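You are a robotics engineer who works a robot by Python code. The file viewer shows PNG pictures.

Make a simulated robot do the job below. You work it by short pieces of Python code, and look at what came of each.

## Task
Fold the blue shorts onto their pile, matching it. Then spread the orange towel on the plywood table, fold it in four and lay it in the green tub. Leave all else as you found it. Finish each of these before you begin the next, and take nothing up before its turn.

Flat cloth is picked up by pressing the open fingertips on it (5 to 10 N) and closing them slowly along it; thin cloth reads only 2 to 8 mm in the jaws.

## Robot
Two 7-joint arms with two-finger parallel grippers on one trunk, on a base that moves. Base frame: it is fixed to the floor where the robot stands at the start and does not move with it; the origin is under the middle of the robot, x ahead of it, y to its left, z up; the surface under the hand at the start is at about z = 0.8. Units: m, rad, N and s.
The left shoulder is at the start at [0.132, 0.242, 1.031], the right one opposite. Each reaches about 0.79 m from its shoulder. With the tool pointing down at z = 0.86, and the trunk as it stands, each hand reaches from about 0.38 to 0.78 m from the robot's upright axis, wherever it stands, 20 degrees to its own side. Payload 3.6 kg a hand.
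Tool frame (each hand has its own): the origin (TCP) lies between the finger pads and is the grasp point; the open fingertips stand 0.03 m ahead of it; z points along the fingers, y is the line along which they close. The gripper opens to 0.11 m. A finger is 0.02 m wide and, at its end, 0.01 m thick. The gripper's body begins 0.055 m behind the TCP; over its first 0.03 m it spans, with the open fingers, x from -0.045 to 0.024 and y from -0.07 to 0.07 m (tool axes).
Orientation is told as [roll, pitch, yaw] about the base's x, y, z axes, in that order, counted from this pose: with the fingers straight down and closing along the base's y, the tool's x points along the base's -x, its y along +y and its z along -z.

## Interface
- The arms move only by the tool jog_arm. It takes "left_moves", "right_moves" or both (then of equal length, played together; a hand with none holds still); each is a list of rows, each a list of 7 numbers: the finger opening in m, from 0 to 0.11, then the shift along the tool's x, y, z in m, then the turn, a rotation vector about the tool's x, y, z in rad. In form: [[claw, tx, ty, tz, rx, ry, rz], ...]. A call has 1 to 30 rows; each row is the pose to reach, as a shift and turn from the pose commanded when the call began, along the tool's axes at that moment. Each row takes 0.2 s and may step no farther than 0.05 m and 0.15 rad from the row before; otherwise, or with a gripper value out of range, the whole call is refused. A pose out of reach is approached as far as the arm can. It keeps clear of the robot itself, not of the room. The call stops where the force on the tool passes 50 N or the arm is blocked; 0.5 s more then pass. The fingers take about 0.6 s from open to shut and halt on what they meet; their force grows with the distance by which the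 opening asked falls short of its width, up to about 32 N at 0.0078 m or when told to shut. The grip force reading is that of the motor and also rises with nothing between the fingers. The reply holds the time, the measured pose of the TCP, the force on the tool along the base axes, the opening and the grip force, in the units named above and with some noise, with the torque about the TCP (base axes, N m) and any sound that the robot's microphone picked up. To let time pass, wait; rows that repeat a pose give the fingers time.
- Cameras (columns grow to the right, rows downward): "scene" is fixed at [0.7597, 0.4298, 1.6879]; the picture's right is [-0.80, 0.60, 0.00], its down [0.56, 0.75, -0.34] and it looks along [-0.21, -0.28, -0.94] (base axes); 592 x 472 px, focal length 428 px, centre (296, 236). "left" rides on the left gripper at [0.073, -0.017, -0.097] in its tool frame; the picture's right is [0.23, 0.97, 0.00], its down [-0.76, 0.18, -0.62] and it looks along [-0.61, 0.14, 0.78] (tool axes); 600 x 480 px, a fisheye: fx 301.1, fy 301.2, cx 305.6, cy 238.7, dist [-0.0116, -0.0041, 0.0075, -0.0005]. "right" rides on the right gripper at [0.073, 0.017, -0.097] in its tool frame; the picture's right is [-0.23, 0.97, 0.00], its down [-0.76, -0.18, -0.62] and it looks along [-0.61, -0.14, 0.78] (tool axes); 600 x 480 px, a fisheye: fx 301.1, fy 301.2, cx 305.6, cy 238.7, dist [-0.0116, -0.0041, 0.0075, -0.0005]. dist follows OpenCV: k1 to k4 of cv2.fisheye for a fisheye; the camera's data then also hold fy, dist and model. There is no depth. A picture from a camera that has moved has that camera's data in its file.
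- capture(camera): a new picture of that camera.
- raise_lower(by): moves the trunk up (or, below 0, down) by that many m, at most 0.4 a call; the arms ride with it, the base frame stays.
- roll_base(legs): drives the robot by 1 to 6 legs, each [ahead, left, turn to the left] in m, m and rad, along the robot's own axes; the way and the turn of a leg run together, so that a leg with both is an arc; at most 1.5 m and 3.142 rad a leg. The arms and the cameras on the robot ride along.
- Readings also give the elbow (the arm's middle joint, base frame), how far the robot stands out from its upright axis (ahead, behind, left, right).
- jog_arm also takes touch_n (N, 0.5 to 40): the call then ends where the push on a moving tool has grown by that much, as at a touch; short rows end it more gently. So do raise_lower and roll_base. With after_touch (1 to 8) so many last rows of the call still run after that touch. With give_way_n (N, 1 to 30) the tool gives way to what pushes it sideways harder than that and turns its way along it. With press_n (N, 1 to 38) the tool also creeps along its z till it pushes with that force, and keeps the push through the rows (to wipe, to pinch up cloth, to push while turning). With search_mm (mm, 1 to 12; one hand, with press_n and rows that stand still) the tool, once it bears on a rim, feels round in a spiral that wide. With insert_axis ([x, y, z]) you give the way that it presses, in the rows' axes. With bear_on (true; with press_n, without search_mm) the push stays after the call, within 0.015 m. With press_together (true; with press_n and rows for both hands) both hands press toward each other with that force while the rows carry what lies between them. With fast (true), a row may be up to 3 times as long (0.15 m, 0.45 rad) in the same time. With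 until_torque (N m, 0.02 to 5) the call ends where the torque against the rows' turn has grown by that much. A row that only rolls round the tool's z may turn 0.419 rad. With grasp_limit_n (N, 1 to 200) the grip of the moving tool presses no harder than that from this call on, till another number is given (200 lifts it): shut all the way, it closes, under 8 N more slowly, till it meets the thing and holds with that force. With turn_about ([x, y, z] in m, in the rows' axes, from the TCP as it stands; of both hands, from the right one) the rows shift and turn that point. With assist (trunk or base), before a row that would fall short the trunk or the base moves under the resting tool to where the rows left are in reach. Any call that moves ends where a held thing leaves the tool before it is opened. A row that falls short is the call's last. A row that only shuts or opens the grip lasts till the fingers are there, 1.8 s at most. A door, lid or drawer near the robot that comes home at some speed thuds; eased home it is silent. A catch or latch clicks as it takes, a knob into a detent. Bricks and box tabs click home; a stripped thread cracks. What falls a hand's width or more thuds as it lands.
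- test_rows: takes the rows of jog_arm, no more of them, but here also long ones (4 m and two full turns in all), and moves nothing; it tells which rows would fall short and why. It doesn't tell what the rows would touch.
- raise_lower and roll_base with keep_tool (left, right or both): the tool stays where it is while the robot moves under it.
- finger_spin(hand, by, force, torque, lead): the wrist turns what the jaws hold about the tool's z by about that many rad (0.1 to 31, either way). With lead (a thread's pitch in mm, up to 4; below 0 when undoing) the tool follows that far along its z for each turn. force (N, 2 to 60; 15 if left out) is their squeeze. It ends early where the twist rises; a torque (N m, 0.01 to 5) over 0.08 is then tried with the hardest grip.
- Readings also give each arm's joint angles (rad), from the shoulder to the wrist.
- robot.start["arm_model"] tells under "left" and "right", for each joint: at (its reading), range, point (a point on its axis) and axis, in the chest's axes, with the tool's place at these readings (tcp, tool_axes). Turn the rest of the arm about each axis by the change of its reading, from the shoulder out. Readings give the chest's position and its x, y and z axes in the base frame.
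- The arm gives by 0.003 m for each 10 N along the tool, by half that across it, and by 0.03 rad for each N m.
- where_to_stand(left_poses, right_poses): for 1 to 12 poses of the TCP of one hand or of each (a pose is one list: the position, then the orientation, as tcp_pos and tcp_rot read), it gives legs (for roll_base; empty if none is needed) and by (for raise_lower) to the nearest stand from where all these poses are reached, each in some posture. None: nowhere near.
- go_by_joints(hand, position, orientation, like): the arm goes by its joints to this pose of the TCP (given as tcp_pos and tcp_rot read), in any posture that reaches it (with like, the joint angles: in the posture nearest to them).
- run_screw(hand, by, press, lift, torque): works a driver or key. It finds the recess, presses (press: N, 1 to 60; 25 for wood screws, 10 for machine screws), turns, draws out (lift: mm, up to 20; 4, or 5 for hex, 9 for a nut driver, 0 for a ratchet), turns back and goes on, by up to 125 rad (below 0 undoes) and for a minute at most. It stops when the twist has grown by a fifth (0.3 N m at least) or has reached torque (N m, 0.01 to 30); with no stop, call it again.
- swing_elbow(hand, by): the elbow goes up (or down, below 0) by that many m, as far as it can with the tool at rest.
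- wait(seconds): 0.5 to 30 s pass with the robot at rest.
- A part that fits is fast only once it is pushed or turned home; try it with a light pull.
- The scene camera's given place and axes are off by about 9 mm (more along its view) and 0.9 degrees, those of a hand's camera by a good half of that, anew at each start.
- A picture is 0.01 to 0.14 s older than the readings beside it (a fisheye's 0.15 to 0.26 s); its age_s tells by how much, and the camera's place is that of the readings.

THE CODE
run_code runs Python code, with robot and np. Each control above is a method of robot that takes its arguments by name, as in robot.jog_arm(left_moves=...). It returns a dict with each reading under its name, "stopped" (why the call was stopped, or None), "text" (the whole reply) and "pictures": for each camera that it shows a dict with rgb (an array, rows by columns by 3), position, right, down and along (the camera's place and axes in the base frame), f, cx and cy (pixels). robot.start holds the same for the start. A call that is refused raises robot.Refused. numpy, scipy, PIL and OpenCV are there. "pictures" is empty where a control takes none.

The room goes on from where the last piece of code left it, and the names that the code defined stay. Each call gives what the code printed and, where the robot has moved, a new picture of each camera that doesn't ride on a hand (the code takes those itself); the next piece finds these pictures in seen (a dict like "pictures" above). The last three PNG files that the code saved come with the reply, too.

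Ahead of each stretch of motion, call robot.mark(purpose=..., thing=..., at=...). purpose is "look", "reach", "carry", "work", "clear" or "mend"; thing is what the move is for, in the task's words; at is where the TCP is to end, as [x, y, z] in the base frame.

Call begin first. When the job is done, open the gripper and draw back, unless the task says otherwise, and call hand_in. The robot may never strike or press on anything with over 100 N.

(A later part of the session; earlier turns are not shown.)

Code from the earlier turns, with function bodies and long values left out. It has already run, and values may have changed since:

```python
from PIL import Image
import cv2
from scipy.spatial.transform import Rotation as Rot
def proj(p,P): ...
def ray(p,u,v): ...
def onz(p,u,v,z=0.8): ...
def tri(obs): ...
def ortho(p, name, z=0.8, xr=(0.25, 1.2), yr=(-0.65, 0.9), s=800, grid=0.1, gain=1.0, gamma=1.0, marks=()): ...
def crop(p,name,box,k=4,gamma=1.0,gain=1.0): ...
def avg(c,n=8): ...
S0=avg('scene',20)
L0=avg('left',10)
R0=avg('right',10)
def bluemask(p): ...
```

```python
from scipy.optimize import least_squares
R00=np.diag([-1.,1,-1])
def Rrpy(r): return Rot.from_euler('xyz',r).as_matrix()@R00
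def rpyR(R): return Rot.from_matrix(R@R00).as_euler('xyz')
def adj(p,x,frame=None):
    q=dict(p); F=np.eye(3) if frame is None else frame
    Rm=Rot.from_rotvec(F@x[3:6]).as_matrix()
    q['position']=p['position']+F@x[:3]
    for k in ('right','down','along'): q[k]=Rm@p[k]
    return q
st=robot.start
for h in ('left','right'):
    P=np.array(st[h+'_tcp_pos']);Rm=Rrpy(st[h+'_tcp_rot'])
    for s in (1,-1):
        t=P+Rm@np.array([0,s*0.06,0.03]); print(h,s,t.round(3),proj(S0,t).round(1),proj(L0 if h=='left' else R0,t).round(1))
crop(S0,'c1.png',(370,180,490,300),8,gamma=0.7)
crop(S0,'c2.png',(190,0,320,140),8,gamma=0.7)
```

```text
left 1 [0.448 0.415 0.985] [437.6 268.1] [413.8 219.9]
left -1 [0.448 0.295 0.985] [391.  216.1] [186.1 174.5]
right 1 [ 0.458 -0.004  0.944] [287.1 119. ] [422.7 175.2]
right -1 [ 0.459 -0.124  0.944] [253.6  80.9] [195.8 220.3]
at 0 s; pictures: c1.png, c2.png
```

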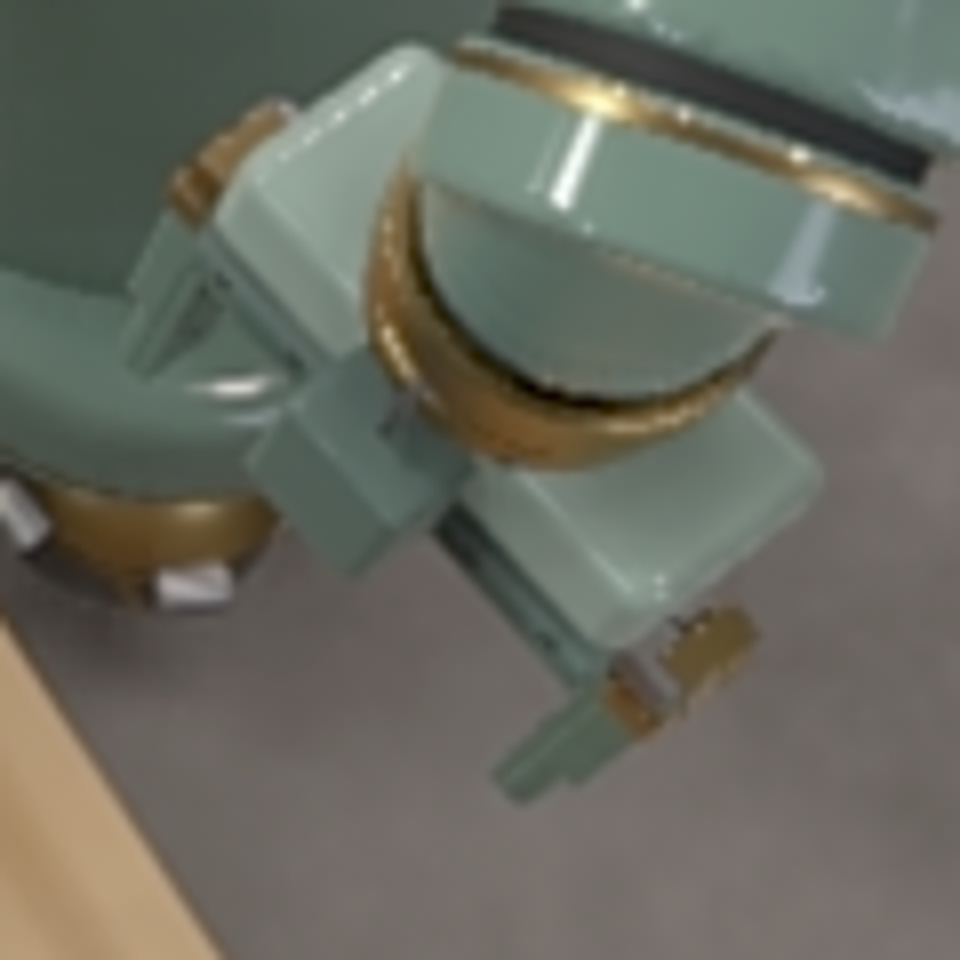

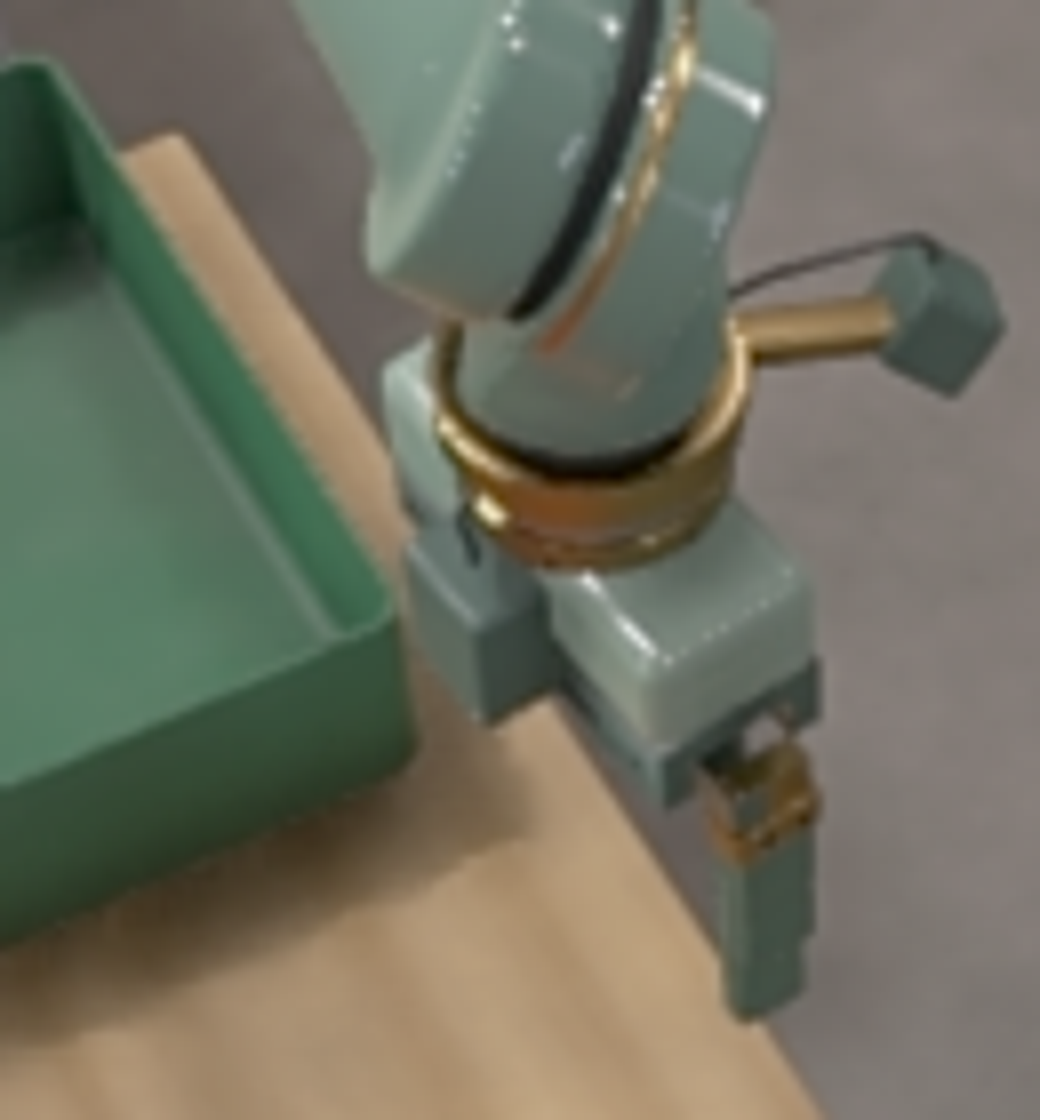

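```python
Tl=(np.array(st['left_tcp_pos']),Rrpy(st['left_tcp_rot']));Tr=(np.array(st['right_tcp_pos']),Rrpy(st['right_tcp_rot']))
tip=lambda T,s,g=0.11: T[0]+T[1]@np.array([0,s*(g/2+0.005),0.03])
pts={'hemRo':dict(S=(307.8,232.8),L=(128.7,156.3),R=(521.6,155)),
'hemRi':dict(S=(376.8,346),L=(350.3,219.3)),
'crotch':dict(S=(304,412),L=(318.3,314)),
'tw':dict(S=(180.8,157.8),R=(270.3,284.2)),
'tc':dict(S=(212.3,16.3),R=(2.5,155)),
'kink':dict(S=(236,286.5),L=(147.5,270))}
edge=dict(S=[(290,133.5),(400,305),(508,471)],L=[(30,66),(300,121),(500,213)],R=[(100,109),(350,62.5),(550,81)])
tips=[('S',tip(Tl,1),(435,277.5),1.5),('S',tip(Tl,-1),(388.7,224),1.5),('S',tip(Tr,1),(285.6,125),1.5),
('L',tip(Tl,1),(407,225),4),('L',tip(Tl,-1),(173,178),4),('R',tip(Tr,1),(422,180),4),('R',tip(Tr,-1),(199,222),4)]
def cams(x): return dict(S=adj(S0,x[:6]),L=adj(L0,x[6:12],Tl[1]),R=adj(R0,x[12:18],Tr[1]))
def res(x):
    C=cams(x);z=x[18];r=[]
    r+=list(x[:3]/0.006)+list(x[3:6]/0.01)+list(x[6:9]/0.004)+list(x[9:12]/0.007)+list(x[12:15]/0.004)+list(x[15:18]/0.007)+[(z-0.8)/0.01]
    for k,o in pts.items():
        Ps=np.array([onz(C[c],*uv,z+(0 if k=='tc' else 0.004))[:2] for c,uv in o.items()])
        r+=list(((Ps-Ps.mean(0))/0.0025).ravel())
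    for c,l in edge.items():
        for uv in l:
            P=onz(C[c],*uv,z); r.append((P[0]-x[19]-x[20]*P[1])/0.003)
    for c,P,uv,s in tips: r+=list((proj(C[c],P)-uv)/s)
    return np.array(r)
x0=np.zeros(21);x0[18:]=[0.8,0.43,0.124]
sol=least_squares(res,x0);print(sol.x.round(4),sol.cost);print(res(sol.x).round(1))
XS,XL,XR=sol.x[:6],sol.x[6:12],sol.x[12:18];ZT=sol.x[18]
C=cams(sol.x)
for k,o in pts.items(): print(k,[onz(C[c],*uv,ZT+.004)[:2].round(3) for c,uv in o.items()])
for k,c,uv in [('hemLo','L',(516.7,279.3)),('hemLi','S',(397,378)),('waistR','S',(123.5,395)),('waistL','R',(591.5,328.7)),('tableL','L',(583,265)),('seam','S',(207,471))]:
    print(k,onz(C[c],*uv,ZT+.004).round(3))
ortho(C['S'],'o_s.png',z=ZT,gamma=0.7)
```

```text
[-5.800e-03 -7.300e-03  2.000e-04 -2.700e-03  7.700e-03 -1.000e-03
  8.000e-04  4.500e-03  4.300e-03 -7.400e-03  9.400e-03  6.000e-04
  2.100e-03  1.000e-04 -2.600e-03  2.900e-03 -1.900e-03 -4.000e-04
  8.021e-01  4.142e-01  1.341e-01] 9.793784793096357
[-1.  -1.2  0.  -0.3  0.8 -0.1  0.2  1.1  1.1 -1.1  1.3  0.1  0.5  0.
 -0.6  0.4 -0.3 -0.1  0.2 -0.2  1.   1.  -0.6 -0.8 -0.4 -0.1  0.   0.1
 -0.  -0.3  0.   0.3 -0.  -0.2 -0.2  0.2  0.2  0.4 -0.5 -0.4  0.5  0.2
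  0.4 -0.2 -0.4 -0.3  0.4 -0.   0.7 -0.7  0.2 -0.2  0.3 -0.3  0.6 -0.7
  0.3 -0.  -0.3  0.7 -0.3  0.2 -0.2  0.9 -0.1 -1.   0.  -0.5]
hemRo [array([0.528, 0.171]), array([0.531, 0.167]), array([0.527, 0.167])]
hemRi [array([0.565, 0.447]), array([0.565, 0.447])]
crotch [array([0.756, 0.457]), array([0.757, 0.457])]
tw [array([ 0.653, -0.159]), array([ 0.655, -0.158])]
tc [array([ 0.354, -0.485]), array([ 0.351, -0.48 ])]
kink [array([0.723, 0.177]), array([0.722, 0.175])]
hemLo [0.615 0.8   0.806]
hemLi [0.573 0.517 0.806]
waistR [1.016 0.224 0.806]
waistL [1.074 0.61  0.806]
tableL [0.548 0.993 0.806]
seam [0.958 0.431 0.806]
at 0 s; pictures: o_s.png
```

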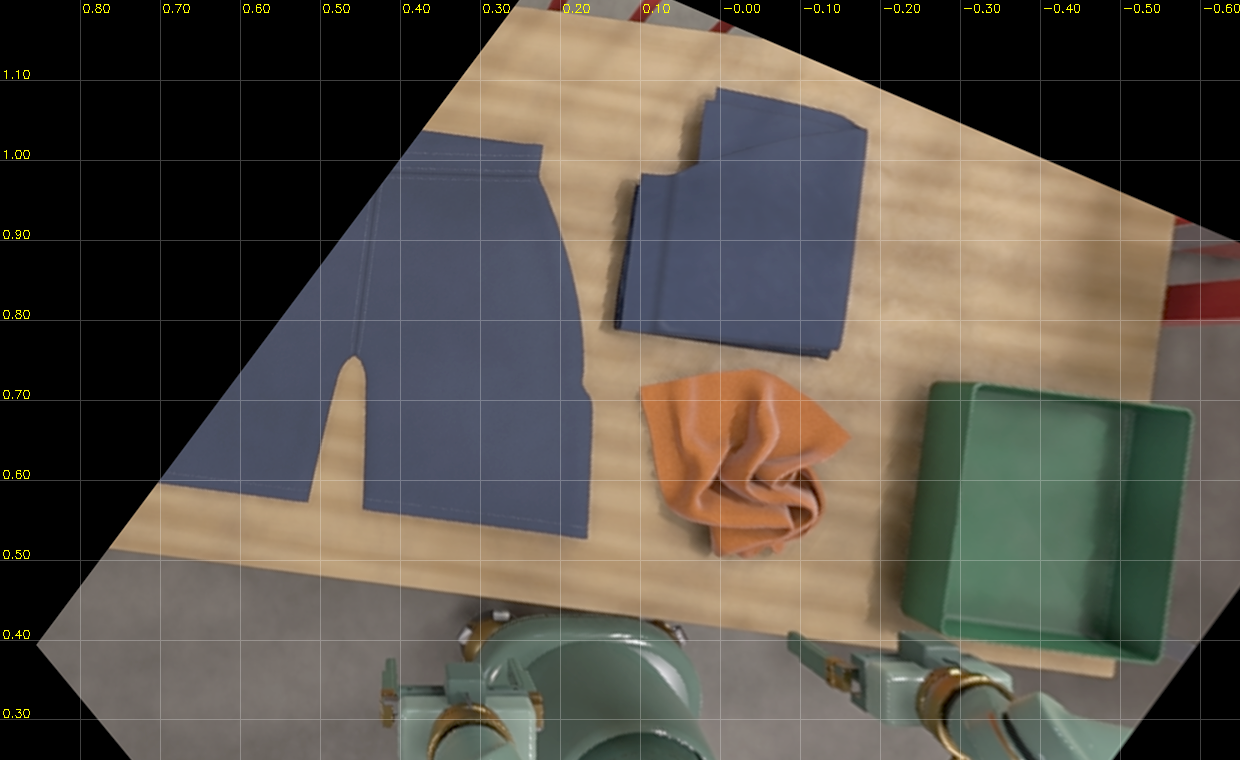

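```python
TH=-np.arctan(0.1341)
RT=Rot.from_euler('z',TH).as_matrix();OT=np.array([0.4142,0,0])
def W(a,b,z=0.): return OT+RT@np.array([a,b,z])
def Tb(P): return RT.T@(np.asarray(P)-OT)
for k,c,uv in [('foot L near end','L',(437,130)),('foot L leg','L',(453,153)),('foot L far','L',(548,237)),('L bar end','L',(443,177)),('foot R near end','L',(102,28)),('R leg','L',(73,36)),('R bar','L',(68,64)),('foot R near end','R',(198,70)),('foot R far','R',(118,100)),('footL','R',(549,73)),('other','R',(112,84))]:
    print(k,Tb(onz(C[c],*uv,0.02)).round(3))
for o in ([(C['S'],143.8,187.2),(C['L'],17.8,261.3)],[(C['S'],150.8,188.7),(C['L'],21.1,252)]):
    X,e=tri(o);print(Tb(X).round(3),e)
ortho(C['L'],'o_l.png',z=0.02,xr=(-0.1,1.2),yr=(-0.9,1.3),s=500,gamma=0.5)
ortho(C['R'],'o_r.png',z=0.02,xr=(-0.1,1.2),yr=(-1.3,0.9),s=500,gamma=0.5)
```

```text
foot L near end [0.028 0.947 0.02 ]
foot L leg [0.081 1.07  0.02 ]
foot L far [0.197 2.04  0.02 ]
L bar end [0.197 1.091 0.02 ]
foot R near end [ 0.035 -0.432  0.02 ]
R leg [ 0.078 -0.582  0.02 ]
R bar [ 0.201 -0.591  0.02 ]
foot R near end [ 0.028 -0.44   0.02 ]
foot R far [ 0.055 -0.804  0.02 ]
footL [0.03  0.936 0.02 ]
other [-0.018 -0.813  0.02 ]
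[ 0.361 -0.08   0.831] [array([ 0. , -0.1]), array([0.1, 0. ])]
[ 0.35  -0.079  0.815] [array([ 0., -0.]), array([0., 0.])]
at 0 s; pictures: o_l.png, o_r.png
```

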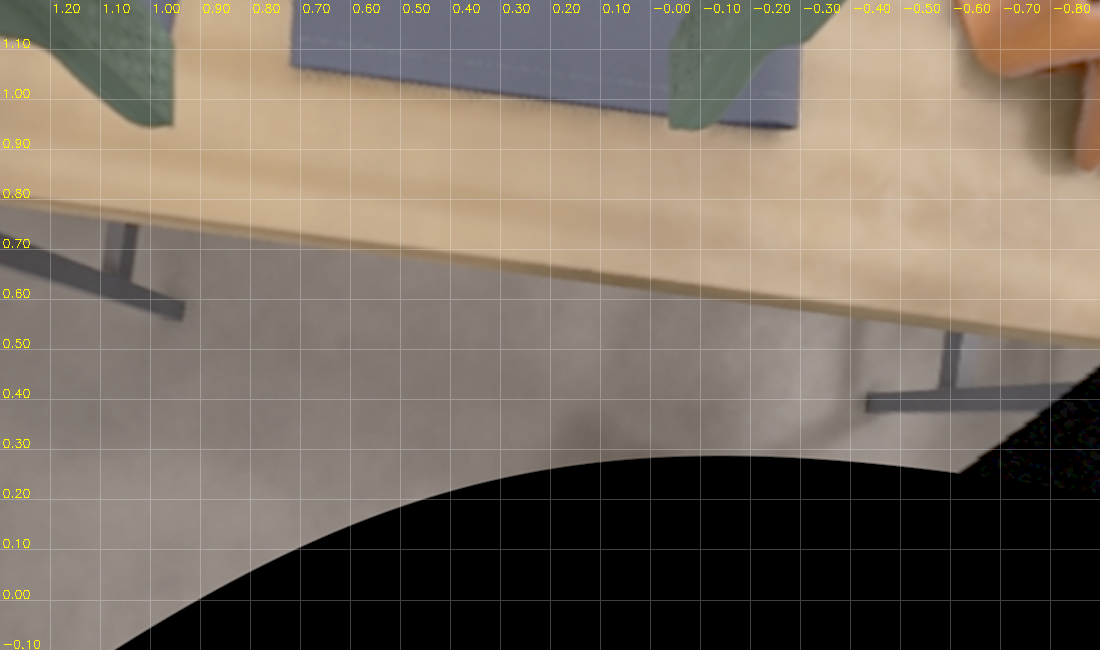

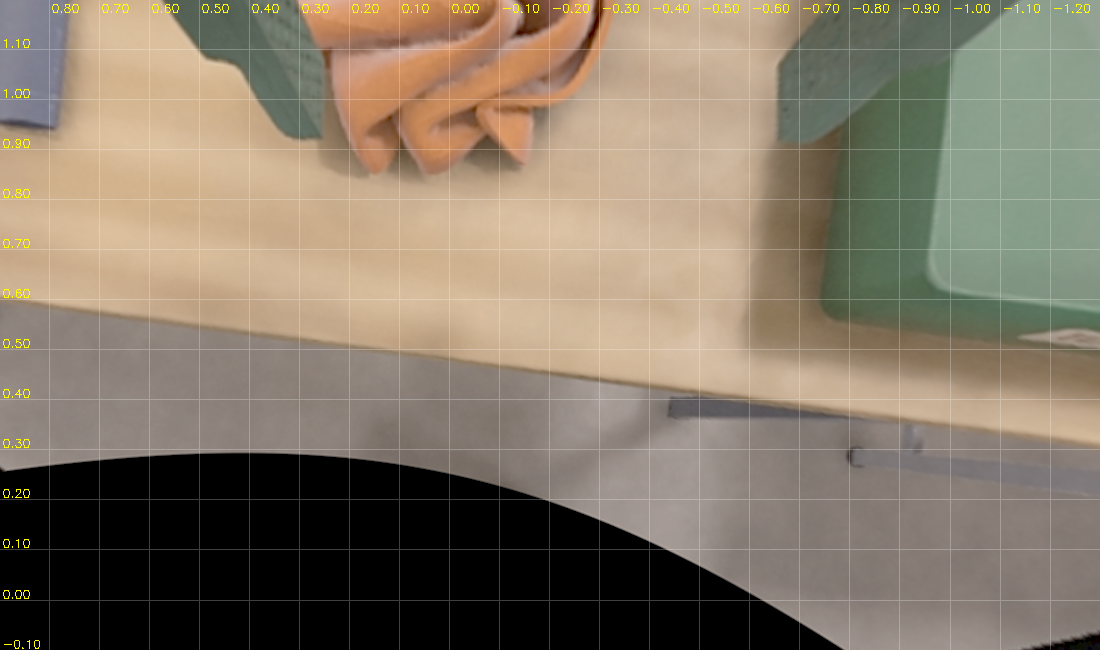

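```python
ortho(C['S'],'o_s.png',z=0.8,xr=(-0.2,0.55),yr=(-0.45,0.45),s=1000,gamma=0.7,grid=0.05)
crop(S0,'c1.png',(300,0,540,270),4,gamma=0.7)
AM=robot.start['arm_model']
def fk(h,q):
    m=AM[h];Rm=np.eye(3);t=np.zeros(3);pts=[]
    for i in range(7):
        p=np.array(m['point'][i]);ax=np.array(m['axis'][i]);ax=ax/np.linalg.norm(ax)
        pts.append(Rm@p+t)
        Ri=Rot.from_rotvec(ax*(q[i]-m['at'][i])).as_matrix()
        t=Rm@(p-Ri@p)+t;Rm=Rm@Ri
    return Rm@np.array(m['tcp'])+t,Rm@np.array(m['tool_axes']).T,np.array(pts)
cp=np.array(st['chest position']);cR=np.array(st['chest axes']).T
for h in ('left','right'):
    P,Rm,pp=fk(h,st[h+'_joint angles']);print(cp+cR@P,rpyR(cR@Rm).round(3),(cp+pp@cR.T).round(3))
r=robot.test_rows(left_moves=[[0.11,-0.2,0,0.1,0,0,0],[0.11,-0.4,0,0.1,0,0,0]]);print(r)
r=robot.where_to_stand(left_poses=[[0.9,0.3,0.83,0,0,0]],right_poses=[[0.5,-0.1,0.83,0,0,0]]);print(r)
```

```text
[0.44727069 0.35470684 1.01580398] [ 0.007 -0.011  0.001] [[0.132 0.174 1.031]
 [0.132 0.242 1.031]
 [0.139 0.314 1.09 ]
 [0.184 0.476 1.232]
 [0.277 0.449 1.236]
 [0.445 0.353 1.206]
 [0.446 0.354 1.151]]
[ 0.45851894 -0.06467797  0.97479403] [-0.003  0.007  0.001] [[ 0.132 -0.174  1.031]
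 [ 0.132 -0.242  1.031]
 [ 0.207 -0.281  1.07 ]
 [ 0.396 -0.346  1.163]
 [ 0.434 -0.258  1.172]
 [ 0.46  -0.064  1.165]
 [ 0.46  -0.064  1.11 ]]
{'stopped': None, 'text': 'left hand would fall short: row 2 (row 2: joint 2 at its end (1 is at the shoulder); short by 0.156 m and 0.0 rad; no clear posture reaches the last pose from here; it does with the base 0.2 m ahead and 0.0 to the left; with assist the robot looks for a place from which the rows are in reach)', 'left hand would fall short': 'row 2 (row 2: joint 2 at its end (1 is at the shoulder); short by 0.156 m and 0.0 rad; no clear posture reaches the last pose from here; it does with the base 0.2 m ahead and 0.0 to the left; with assist the robot looks for a place from which the rows are in reach)', 'pictures': {}}
{'stopped': None, 'text': 'legs: [[0.225, 0.225, 0.0], [0.0, 0.0, -0.524]]\nby: 0.0', 'legs': [[0.225, 0.225, 0.0], [0.0, 0.0, -0.524]], 'by': 0.0, 'pictures': {}}
at 0 s; pictures: scene, o_s.png, c1.png
```

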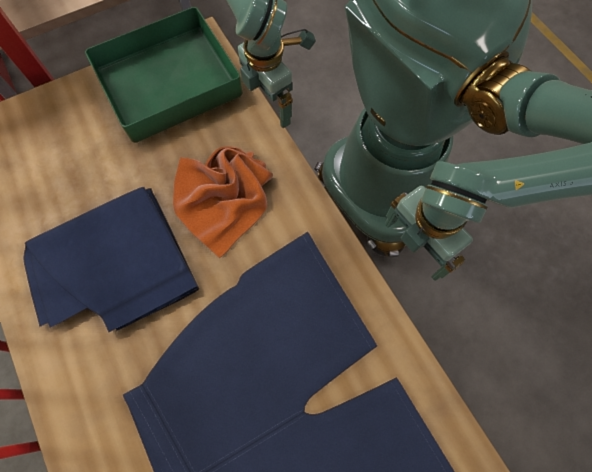

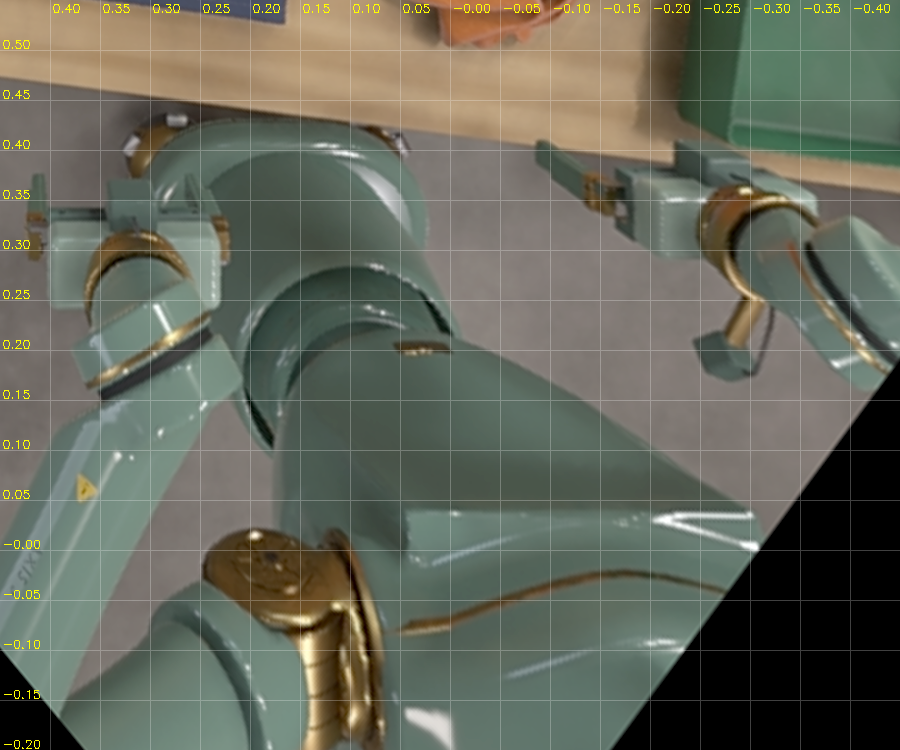

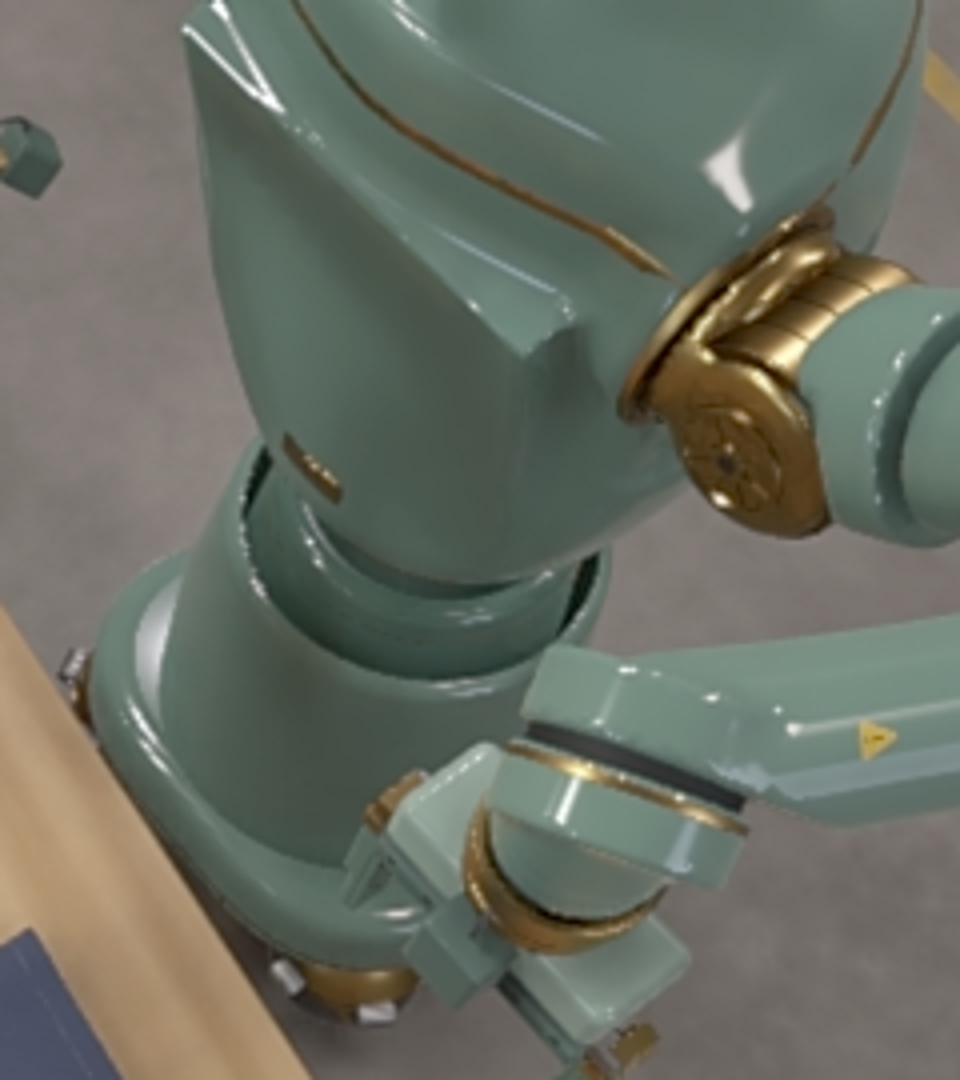

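```python
from scipy.spatial.transform import Slerp, RotationSpline
from scipy.interpolate import PchipInterpolator
D=np.radians
last=dict(robot.start)
def upd(r):
    for k,v in r.items():
        if k not in('pictures',): last[k]=v
    return r
def Rz(t): return Rot.from_euler('z',t).as_matrix()
def Rx(t): return Rot.from_euler('x',t).as_matrix()
def Ry(t): return Rot.from_euler('y',t).as_matrix()
def pose(a,b,z,yaw=0,fwd=0,side=0):
    # a,b,z: middle of the fingertips in the table frame; fwd/side: fingers point ahead / to the left (deg)
    Rm=RT@Rx(D(side))@Ry(-D(fwd))@Rz(D(yaw))@R00
    return (W(a,b,z)-0.03*Rm[:,2],Rm)
def cur(h): return (np.array(last[h+'_tcp_pos']),Rrpy(last[h+'_tcp_rot']))
def tipT(h):
    P,Rm=cur(h);return Tb(P+0.03*Rm[:,2])
def stand():
    x,y,t=last['robot x, y, heading'];p=Tb([x,y,0]);return np.array([p[0],p[1],np.degrees(t-TH)])
def virt(ps,S):
    # pose ps as seen from stand S, put into the present robot's frame
    x,y,t=last['robot x, y, heading'];Rv=Rz(t-(TH+D(S[2])))
    return (np.array([x,y,0])+Rv@(ps[0]-W(S[0],S[1])),Rv@ps[1])
def row(c,ps,claw):
    return [float(claw)]+list(map(float,c[1].T@(ps[0]-c[0])))+list(map(float,Rot.from_matrix(c[1].T@ps[1]).as_rotvec()))
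def test(L=None,R=None):
    kw={}
    if L: kw['left_moves']=[row(cur('left'),p,0.05) for p in L]
    if R: kw['right_moves']=[row(cur('right'),p,0.05) for p in R]
    return robot.test_rows(**kw)['text']
def up(ps,dz): return (ps[0]+np.array([0,0,dz]),ps[1])
for S in [(-0.22,0.5,25),(-0.22,0.55,25),(-0.22,0.45,30),(-0.22,0.6,20)]:
  for f in (0,15):
    l=pose(0.115,0.786,0.805);r_=pose(0.545,0.662,0.805,fwd=f)
    print('start',S,f,test([virt(up(l,0.1),S),virt(l,S)],[virt(up(r_,0.1),S),virt(r_,S)])[:230])
for S in [(-0.22,0.1,25),(-0.22,0.15,25),(-0.22,0.2,25),(-0.22,0.1,15),(-0.22,0.05,20)]:
  for sd in (20,40):
    l=pose(0.115,0.225,0.815,side=sd);r_=pose(0.545,0.345,0.815,fwd=15,side=40)
    print('end',S,sd,test([virt(up(l,0.1),S),virt(l,S)],[virt(up(r_,0.1),S),virt(r_,S)])[:330])
```

```text
start (-0.22, 0.5, 25) 0 right hand would fall short: row 1, 2 (row 1: joint 7 at its end (1 is at the shoulder); short by 0.056 m and 0.087 rad; the last pose is in reach with the trunk moved by -0.1 m; with assist the robot looks for a place from which 
start (-0.22, 0.5, 25) 15 every row is in reach
start (-0.22, 0.55, 25) 0 left hand would fall short: row 1, 2 (row 1: joint 2 at its end (1 is at the shoulder); short by 0.028 m and 0.035 rad; another posture of the arm reaches the last pose; with assist the robot looks for a place from which the rows 
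start (-0.22, 0.55, 25) 15 left hand would fall short: row 1, 2 (row 1: joint 2 at its end (1 is at the shoulder); short by 0.028 m and 0.035 rad; another posture of the arm reaches the last pose; with assist the robot looks for a place from which the rows 
start (-0.22, 0.45, 30) 0 right hand would fall short: row 1, 2 (row 1: joint 7 at its end (1 is at the shoulder); short by 0.06 m and 0.087 rad; the last pose is in reach with the trunk moved by -0.1 m; with assist the robot looks for a place from which t
start (-0.22, 0.45, 30) 15 every row is in reach
start (-0.22, 0.6, 20) 0 left hand would fall short: row 1, 2 (row 1: joint 2 at its end (1 is at the shoulder); short by 0.041 m and 0.052 rad; another posture of the arm reaches the last pose; with assist the robot looks for a place from which the rows 
start (-0.22, 0.6, 20) 15 left hand would fall short: row 1, 2 (row 1: joint 2 at its end (1 is at the shoulder); short by 0.041 m and 0.052 rad; another posture of the arm reaches the last pose; with assist the robot looks for a place from which the rows 
end (-0.22, 0.1, 25) 20 left hand would fall short: row 1, 2 (row 1: joint 2 at its end (1 is at the shoulder); short by 0.179 m and 0.244 rad; the last pose is in reach with the trunk moved by 0.05 m; with assist the robot looks for a place from which the rows are in reach)
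end (-0.22, 0.1, 25) 40 left hand would fall short: row 1, 2 (row 1: joint 2 at its end (1 is at the shoulder); short by 0.215 m and 0.419 rad; the last pose is in reach with the trunk moved by 0.05 m; with assist the robot looks for a place from which the rows are in reach)
end (-0.22, 0.15, 25) 20 left hand would fall short: row 1, 2 (row 1: joint 2 at its end (1 is at the shoulder); short by 0.224 m and 0.279 rad; the last pose is in reach with the trunk moved by 0.05 m; with assist the robot looks for a place from which the rows are in reach)
end (-0.22, 0.15, 25) 40 left hand would fall short: row 1, 2 (row 1: joint 2, 5 at its end (1 is at the shoulder); short by 0.258 m and 0.436 rad; no clear posture reaches the last pose from here; it does with the base -0.071 m ahead and -0.071 to the left and the trunk moved by -0.15; it does with the tool turned by [-0.105, 0.209, 0.122] rad about th
end (-0.22, 0.2, 25) 20 left hand would fall short: row 1, 2 (row 1: joint 2 at its end (1 is at the shoulder); short by 0.269 m and 0.297 rad; the last pose is in reach with the trunk moved by 0.05 m; with assist the robot looks for a place from which the rows are in reach)
end (-0.22, 0.2, 25) 40 left hand would fall short: row 1, 2 (row 1: joint 2, 5 at its end (1 is at the shoulder); short by 0.302 m and 0.471 rad; no clear posture reaches the last pose from here; it does with the base -0.071 m ahead and -0.071 to the left and the trunk moved by -0.15; with assist the robot looks for a place from which the rows are in 
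end (-0.22, 0.1, 15) 20 left hand would fall short: row 1, 2 (row 1: joint 2 at its end (1 is at the shoulder); short by 0.124 m and 0.157 rad; the last pose is in reach with the trunk moved by 0.05 m; with assist the robot looks for a place from which the rows are in reach)
right hand would fall short: row 1, 2 (row 1: the arm is stretched; short by 0
end (-0.22, 0.1, 15) 40 left hand would fall short: row 1, 2 (row 1: joint 2, 5 at its end (1 is at the shoulder); short by 0.163 m and 0.332 rad; the last pose is in reach with the trunk moved by 0.05 m; with assist the robot looks for a place from which the rows are in reach)
right hand would fall short: row 1, 2 (row 1: the arm is stretched; short b
end (-0.22, 0.05, 20) 20 left hand would fall short: row 1, 2 (row 1: joint 2 at its end (1 is at the shoulder); short by 0.106 m and 0.157 rad; another posture of the arm reaches the last pose; with assist the robot looks for a place from which the rows are in reach)
right hand would fall short: row 1, 2 (row 1: the arm is stretched; short by 0.011 m a
end (-0.22, 0.05, 20) 40 left hand would fall short: row 1, 2 (row 1: joint 2, 5 at its end (1 is at the shoulder); short by 0.146 m and 0.332 rad; the last pose is in reach with the trunk moved by 0.05 m; with assist the robot looks for a place from which the rows are in reach)
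right hand would fall short: row 1, 2 (row 1: the arm is stretched; short b
at 0 s; pictures: scene
```

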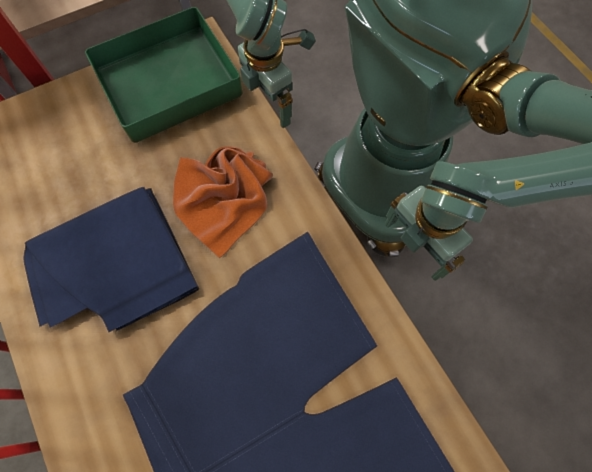

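```python
LO=np.array([r[0] for r in AM['left']['range']]);HI=np.array([r[1] for r in AM['left']['range']])
_m={h:dict(p=np.array(AM[h]['point']),a=np.array(AM[h]['axis'])/np.linalg.norm(AM[h]['axis'],axis=1)[:,None],at=np.array(AM[h]['at']),tcp=np.array(AM[h]['tcp']),R=Rot.from_matrix(np.array(AM[h]['tool_axes']).T).as_matrix()) for h in AM}
def rod(a,t):
    K=np.array([[0,-a[2],a[1]],[a[2],0,-a[0]],[-a[1],a[0],0]]);return np.eye(3)+np.sin(t)*K+(1-np.cos(t))*K@K
def fkj(h,q):
    m=_m[h];Rm=np.eye(3);t=np.zeros(3);pts=np.zeros((7,3));ax=np.zeros((7,3))
    for i in range(7):
        p=m['p'][i];pts[i]=Rm@p+t;ax[i]=Rm@m['a'][i]
        Ri=rod(m['a'][i],q[i]-m['at'][i]);t=Rm@(p-Ri@p)+t;Rm=Rm@Ri
    P=Rm@m['tcp']+t
    J=np.vstack([np.cross(ax,P-pts).T,ax.T])
    return P,Rm@m['R'],pts,J
CP=Rz(-0.002)@(cp-np.array([0.0024,0,0]));CR=Rz(-0.002)@cR
def tochest(ps,S):
    Rb=Rz(TH+D(S[2]));P=Rb.T@(ps[0]-W(S[0],S[1]));return CR.T@(P-CP),CR.T@Rb.T@ps[1]
def ik(h,tg,q,it=60,null=0.0):
    q=np.array(q,float)
    for k in range(it):
        P,Rm,pts,J=fkj(h,q)
        e=np.r_[tg[0]-P,Rot.from_matrix(tg[1]@Rm.T).as_rotvec()]
        Ji=J.T@np.linalg.inv(J@J.T+1e-4*np.eye(6))
        dq=Ji@e
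        if null and k<it-8:
            u=(q-(LO+HI)/2)/((HI-LO)/2);g=-u**7
            dq+=null*(np.eye(7)-Ji@J)@g
        dq*=min(1,0.3/max(np.abs(dq).max(),1e-9));q=np.clip(q+dq,LO,HI)
        if not null and np.linalg.norm(e)<1e-4:break
    P,Rm,pts,J=fkj(h,q);e=np.r_[tg[0]-P,0.2*Rot.from_matrix(tg[1]@Rm.T).as_rotvec()]
    return q,np.linalg.norm(e),CP+pts@CR.T
rng=np.random.default_rng(0)
def branches(h,ps,S,n=40):
    tg=tochest(ps,S);out=[]
    for _ in range(n):
        q,e,pts=ik(h,tg,rng.uniform(LO,HI),it=70,null=0.3)
        if e<1e-3 and not any(np.abs(q-o[0]).max()<0.5 for o in out): out.append((q,pts[3]))
    for q,el in sorted(out,key=lambda o:-o[1][2]): print('   ',q.round(2),'elbow',el.round(2),'margin',np.minimum(q-LO,HI-q)[[0,1,2,4,5,6]].min().round(2))
print('L start');branches('left',pose(0.115,0.786,0.805),(-0.22,0.5,25))
print('L end');branches('left',pose(0.115,0.225,0.815,side=30),(-0.22,0.12,25))
print('R start');branches('right',pose(0.545,0.662,0.805,fwd=15),(-0.22,0.5,25))
print('R end');branches('right',pose(0.545,0.345,0.815,fwd=15,side=40),(-0.22,0.12,25))
```

```text
L start
    [-0.87  2.57  1.14  2.22  2.12 -1.44  1.53] elbow [0.39 0.39 1.12] margin 0.0
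    [ 2.17  0.61 -1.89  2.22 -1.94  1.56 -2.47] elbow [0.39 0.4  1.1 ] margin 0.53
    [ 1.95  0.64 -1.66  2.22  2.15 -1.82  1.71] elbow [0.4  0.41 1.04] margin 0.71
L end
    [ 2.24 -0.37 -1.84  1.77  2.54 -2.03  2.28] elbow [0.4  0.1  1.12] margin 0.03
    [ 2.24 -0.37 -1.84  1.78 -1.97  2.04 -2.22] elbow [0.4  0.1  1.12] margin 0.03
R start
    [ 1.96  0.13 -1.9   0.63 -1.93  1.53 -2.64] elbow [ 0.44 -0.26  1.04] margin 0.36
    [ 1.86  0.15 -1.57  0.63  1.85 -1.67  1.44] elbow [ 0.44 -0.26  1.02] margin 0.55
    [ 1.69  0.09 -0.95  0.63  1.38 -1.91  1.45] elbow [ 0.44 -0.25  0.99] margin 0.49
    [ 1.59 -0.3   0.44  0.63  1.87  1.95  2.92] elbow [ 0.43 -0.16  0.97] margin 0.08
    [ 1.57 -0.09 -0.22  0.63  0.71 -2.04  1.3 ] elbow [ 0.43 -0.21  0.96] margin 0.31
R end
    [ 1.76  0.44 -1.5   1.01 -1.76  0.93 -2.36] elbow [ 0.42 -0.35  0.99] margin 0.64
    [ 1.68  0.43 -1.33  1.01  1.76 -1.03  1.3 ] elbow [ 0.42 -0.35  0.98] margin 0.83
    [ 1.44  0.3  -0.75  1.01  1.44 -1.35  1.31] elbow [ 0.41 -0.32  0.92] margin 0.7
    [ 1.31  0.   -0.1   1.01  1.03 -1.66  1.18] elbow [ 0.41 -0.24  0.88] margin 0.41
at 0 s; pictures: none, as the robot has not moved
```

```python
def segd(p1,p2,q1,q2):
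    t=np.linspace(0,1,12)[:,None];A=p1+(p2-p1)*t;B=q1+(q2-q1)*t
    return np.min(np.linalg.norm(A[:,None]-B[None],axis=2))
def armsegs(h,q):
    P,Rm,pts,J=fkj(h,q);pts=CP+pts@CR.T;P=CP+CR@P
    return [(pts[1],pts[3]),(pts[3],pts[5]),(pts[5],P)]
def simseq(seq,ql,qr,pr=True):
    out=[]
    for nm,S,l,r_ in seq:
        ql,el,pl=ik('left',tochest(l,S),ql,it=40,null=0.1);qr,er,pr_=ik('right',tochest(r_,S),qr,it=40,null=0.1)
        d=min(segd(*a,*b) for a in armsegs('left',ql) for b in armsegs('right',qr))
        out.append((ql,qr,el,er,d))
        if pr: print(f'{nm:8s}',S,'L',ql.round(2),round(el,3),'R',qr.round(2),round(er,3),'d',round(d,2))
    return out
np.set_printoptions(linewidth=200,suppress=True)
seq=[('grasp1',(-0.22,0.5,25),pose(0.115,0.786,0.805),pose(0.545,0.662,0.805,fwd=15)),
('up',(-0.22,0.5,25),pose(0.115,0.66,0.96),pose(0.545,0.6,0.91,fwd=20)),
('mid',(-0.22,0.3,25),pose(0.115,0.48,0.96),pose(0.545,0.46,0.91,fwd=20,side=10)),
('end',(-0.22,0.1,25),pose(0.115,0.225,0.815,side=25),pose(0.545,0.345,0.815,fwd=20,side=40)),
('end',(-0.22,0.0,25),pose(0.115,0.225,0.815,side=25),pose(0.545,0.345,0.815,fwd=30,side=40)),
('end',(-0.22,0.05,15),pose(0.115,0.225,0.815,side=25),pose(0.545,0.345,0.815,fwd=30,side=40)),
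('end',(-0.22,0.0,35),pose(0.115,0.225,0.815,side=25),pose(0.545,0.345,0.815,fwd=30,side=40)),
('pre2',(-0.22,0.1,25),pose(0.3,0.47,0.9,yaw=-45),pose(0.3,0.25,0.9,yaw=-45)),
('grasp2',(-0.22,0.1,25),pose(0.3,0.47,0.81,yaw=-90),pose(0.3,0.25,0.81,yaw=-90)),
('lift',(-0.22,0.1,25),pose(0.3,0.47,1.1,yaw=-90),pose(0.3,0.25,1.1,yaw=-90)),
('turn',(-0.22,0.1,25),pose(0.34,0.38,1.1,yaw=-45,fwd=15),pose(0.5,0.22,1.1,yaw=-45,fwd=15)),
('turn',(-0.22,0.05,25),pose(0.385,0.2,1.1,fwd=30),pose(0.61,0.2,1.1,fwd=35)),
('lay',(-0.22,0.05,25),pose(0.385,0.1,1.0,fwd=30,side=10),pose(0.61,0.1,1.0,fwd=35,side=10)),
('lay',(-0.22,-0.17,25),pose(0.385,0.1,1.0,fwd=30,side=10),pose(0.61,0.1,1.0,fwd=35,side=20)),
('lay',(-0.22,-0.17,25),pose(0.385,-0.06,0.85,fwd=30,side=35),pose(0.61,-0.06,0.85,fwd=30,side=35)),
]
print('B');simseq(seq,[1.95,0.64,-1.66,2.22,2.15,-1.82,1.71],[1.86,0.15,-1.57,0.63,1.85,-1.67,1.44])
print('A');simseq(seq,[2.17,0.61,-1.89,2.22,-1.94,1.56,-2.47],[1.96,0.13,-1.9,0.63,-1.93,1.53,-2.64]);
```

```text
B
grasp1   (-0.22, 0.5, 25) L [ 1.97  0.64 -1.68  2.22  2.15 -1.8   1.7 ] 0.0 R [ 1.84  0.15 -1.48  0.63  1.79 -1.7   1.45] 0.0 d 0.36
up       (-0.22, 0.5, 25) L [ 2.38  0.25 -1.51  2.01  2.66 -1.85  1.92] 0.0 R [ 1.99  0.43 -1.46  1.06  1.89 -1.92  1.67] 0.0 d 0.31
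mid      (-0.22, 0.3, 25) L [ 2.38  0.32 -1.52  2.04  2.67 -1.86  1.88] 0.0 R [ 1.94  0.34 -1.36  0.97  1.81 -1.77  1.62] 0.0 d 0.32
end      (-0.22, 0.1, 25) L [ 2.26 -0.25 -1.84  1.88  2.45 -1.9   2.2 ] 0.0 R [ 1.61  0.37 -1.2   1.04  1.51 -1.04  1.45] 0.0 d 0.18
end      (-0.22, 0.0, 25) L [ 2.27  0.06 -1.92  2.1   2.33 -1.87  2.1 ] 0.0 R [ 1.67  0.01 -1.28  0.65  1.22 -0.87  1.57] 0.0 d 0.2
end      (-0.22, 0.05, 15) L [ 2.33  0.07 -1.96  2.18  2.38 -1.78  2.25] 0.0 R [ 1.72 -0.29 -1.23  0.27  1.4  -0.77  1.17] 0.0 d 0.14
end      (-0.22, 0.0, 35) L [ 2.22 -0.12 -1.86  1.92  2.32 -1.93  1.98] 0.0 R [ 1.64  0.42 -1.33  1.1   1.14 -0.97  1.87] 0.0 d 0.22
pre2     (-0.22, 0.1, 25) L [ 2.01  0.35 -1.48  1.25  2.39 -2.15  0.43] 0.0 R [ 2.41  0.38 -1.97  1.68  2.52 -1.61  2.85] 0.0 d 0.22
grasp2   (-0.22, 0.1, 25) L [ 1.77  0.36 -1.38  1.3   2.13 -2.08 -0.39] 0.0 R [ 2.64 -0.   -2.57  1.73  2.81 -0.87  3.  ] 0.031 d 0.2
lift     (-0.22, 0.1, 25) L [ 2.41  0.08 -1.55  0.62  2.86 -2.75 -0.21] 0.044 R [ 2.35 -0.4  -1.67  0.03  2.86 -2.86  2.99] 0.177 d 0.12
turn     (-0.22, 0.1, 25) L [ 2.37  0.07 -1.38  0.93  2.52 -2.25  0.51] 0.0 R [ 2.36 -0.4  -1.63  0.03  2.29 -2.28  1.79] 0.197 d 0.04
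turn     (-0.22, 0.05, 25) L [ 2.37 -0.15 -1.36  0.96  2.15 -1.89  1.33] 0.0 R [ 2.28  0.07 -1.48  0.42  1.77 -1.85  1.32] 0.029 d 0.1
lay      (-0.22, 0.05, 25) L [ 2.29 -0.4  -1.5   0.9   1.98 -1.85  1.46] 0.027 R [ 2.08  0.6  -1.41  1.13  1.7  -1.68  1.51] 0.0 d 0.15
lay      (-0.22, -0.17, 25) L [ 2.17  0.16 -1.45  1.35  1.9  -1.83  1.29] 0.0 R [ 2.1  -0.2  -1.25  0.03  1.48 -1.31  1.18] 0.027 d 0.13
lay      (-0.22, -0.17, 25) L [ 1.88 -0.4  -1.65  1.03  1.57 -2.11  1.58] 0.037 R [ 1.1  -0.05  0.26  1.72  1.12 -1.94  0.74] 0.158 d 0.1
A
grasp1   (-0.22, 0.5, 25) L [ 2.17  0.61 -1.9   2.22 -1.93  1.55 -2.47] 0.0 R [ 1.96  0.13 -1.9   0.63 -1.93  1.53 -2.64] 0.0 d 0.36
up       (-0.22, 0.5, 25) L [ 2.39  0.26 -1.52  2.02 -1.64  1.84 -2.4 ] 0.0 R [ 2.22  0.4  -1.94  1.06 -1.98  1.61 -2.55] 0.0 d 0.31
mid      (-0.22, 0.3, 25) L [ 2.38  0.32 -1.53  2.04 -1.65  1.86 -2.44] 0.0 R [ 2.16  0.33 -1.84  0.97 -1.92  1.49 -2.47] 0.0 d 0.32
end      (-0.22, 0.1, 25) L [ 2.27 -0.25 -1.84  1.88 -1.91  1.9  -2.16] 0.0 R [ 1.8   0.4  -1.6   1.04 -1.85  0.82 -2.14] 0.0 d 0.18
end      (-0.22, 0.0, 25) L [ 2.31  0.04 -1.95  2.1  -1.96  1.81 -2.22] 0.0 R [ 1.81  0.02 -1.71  0.65 -1.99  0.71 -1.89] 0.0 d 0.2
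end      (-0.22, 0.05, 15) L [ 2.28  0.09 -1.92  2.18 -1.93  1.85 -2.02] 0.0 R [ 1.76 -0.28 -1.59  0.27 -1.76  0.71 -2.34] 0.0 d 0.14
end      (-0.22, 0.0, 35) L [ 2.31 -0.15 -1.92  1.92 -1.95  1.8  -2.36] 0.0 R [ 1.9   0.42 -1.86  1.1  -2.19  0.71 -1.5 ] 0.0 d 0.22
pre2     (-0.22, 0.1, 25) L [ 2.33  0.3  -2.04  1.25 -1.58  1.7  -3.  ] 0.212 R [ 2.27  0.42 -1.79  1.68 -1.79  1.79 -1.27] 0.0 d 0.22
grasp2   (-0.22, 0.1, 25) L [ 2.2   0.3  -2.1   1.3  -1.58  1.48 -3.  ] 0.343 R [ 2.06  0.43 -1.79  1.72 -1.94  1.68 -0.38] 0.0 d 0.22
lift     (-0.22, 0.1, 25) L [ 2.6   0.05 -2.17  0.68 -1.58  2.31 -3.  ] 0.495 R [ 2.62  0.27 -1.76  1.24 -1.75  2.29 -0.99] 0.0 d 0.22
turn     (-0.22, 0.1, 25) L [ 2.59  0.06 -1.87  0.93 -1.58  1.9  -3.  ] 0.227 R [ 2.47  0.08 -1.98  0.45 -1.96  2.19 -2.38] 0.0 d 0.22
turn     (-0.22, 0.05, 25) L [ 2.55 -0.14 -1.69  0.96 -1.73  1.63 -2.93] 0.0 R [ 2.38  0.01 -2.09  0.33 -1.82  1.68 -2.87] 0.033 d 0.1
lay      (-0.22, 0.05, 25) L [ 2.44 -0.4  -1.73  0.91 -1.94  1.65 -2.75] 0.029 R [ 2.35  0.58 -1.94  1.13 -1.99  1.37 -2.48] 0.0 d 0.15
lay      (-0.22, -0.17, 25) L [ 2.44  0.13 -1.86  1.35 -1.88  1.45 -2.82] 0.0 R [ 2.11 -0.2  -1.84  0.03 -1.75  1.31 -2.71] 0.029 d 0.13
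lay      (-0.22, -0.17, 25) L [ 2.13 -0.4  -1.96  1.05 -2.45  1.81 -2.72] 0.063 R [-0.3  -0.4  -2.54  0.03 -2.85  1.91 -3.  ] 1.2 d 0.36
at 0 s; pictures: none, as the robot has not moved
```

```python
S1=(-0.22,0.49,27)
gl=pose(0.115,0.786,0.93);gr=pose(0.545,0.662,0.93,yaw=180,fwd=18)
q0=np.array(st['left_joint angles'])
qt,e,pp=ik('left',tochest(gl,S1),[2.1,0.6,-1.6,2.1,2.3,-1.8,1.7],null=0.05);print(qt.round(2),e,pp[3])
for s in np.linspace(0,1,9):
    P,Rm,pts,J=fkj('left',q0+(qt-q0)*s);print((CP+CR@P).round(3),(CR@Rm)[:,2].round(2),(CP+CR@pts[3]).round(2))
vr=virt(gr,S1);print(vr[0],rpyR(vr[1]))
c=cur('right')
def lerp(A,B,s,extra=None):
    return (A[0]+(B[0]-A[0])*s, Rot.from_rotvec(Rot.from_matrix(B[1]@A[1].T).as_rotvec()*s).as_matrix()@A[1])
ways=[virt(pose(0.3+0.245*s,0.72-0.058*s,0.95-0.02*s,yaw=27-207*s,fwd=18*s),S1) for s in (0.25,0.5,0.75,1)]
print([w[0].round(2) for w in ways])
print(test(R=ways))
q=np.array(st['right_joint angles'])
for w in ways:
    q,e,pp=ik('right',tochest(w,stand()),q,null=0.05);print(q.round(2),round(e,3))
```

```text
[ 2.31  0.61 -1.62  2.1   2.58 -1.91  1.62] 1.771174996529636e-16 [0.37976065 0.39599524 1.13977623]
[0.446 0.354 1.016] [ 0.01  0.01 -1.  ] [0.18 0.48 1.23]
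[0.426 0.395 1.004] [ 0.07 -0.15 -0.99] [0.14 0.52 1.18]
[0.419 0.4   0.977] [ 0.1  -0.32 -0.94] [0.12 0.54 1.12]
[0.428 0.37  0.952] [ 0.09 -0.47 -0.88] [0.14 0.55 1.06]
[0.443 0.315 0.94 ] [ 0.02 -0.56 -0.83] [0.19 0.55 1.01]
[0.452 0.248 0.942] [-0.07 -0.56 -0.82] [0.25 0.53 1.  ]
[0.45  0.184 0.951] [-0.13 -0.46 -0.88] [0.32 0.49 1.02]
[0.44  0.135 0.958] [-0.11 -0.27 -0.96] [0.36 0.45 1.07]
[0.433 0.112 0.96 ] [ 0.  0. -1.] [0.38 0.4  1.14]
[ 0.75422445 -0.18833762  0.9585317 ] [0.         0.31415927 2.67235376]
[array([ 0.62, -0.07,  0.97]), array([ 0.66, -0.11,  0.97]), array([ 0.71, -0.15,  0.96]), array([ 0.75, -0.19,  0.96])]
right hand would fall short: row 4 (row 4: joint 7 at its end (1 is at the shoulder); short by 0.036 m and 3.124 rad; another posture of the arm reaches the last pose; with assist the robot looks for a place from which the rows are in reach)
[ 2.3   0.23 -1.8   1.25 -1.85  1.92 -1.89] 0.0
[ 2.26  0.25 -1.81  1.12 -1.95  1.9  -1.11] 0.0
[ 2.21  0.24 -1.81  0.94 -2.03  1.86 -0.35] 0.0
[ 2.15  0.18 -1.81  0.67 -2.07  1.78  0.4 ] 0.0
at 0 s; pictures: scene
```

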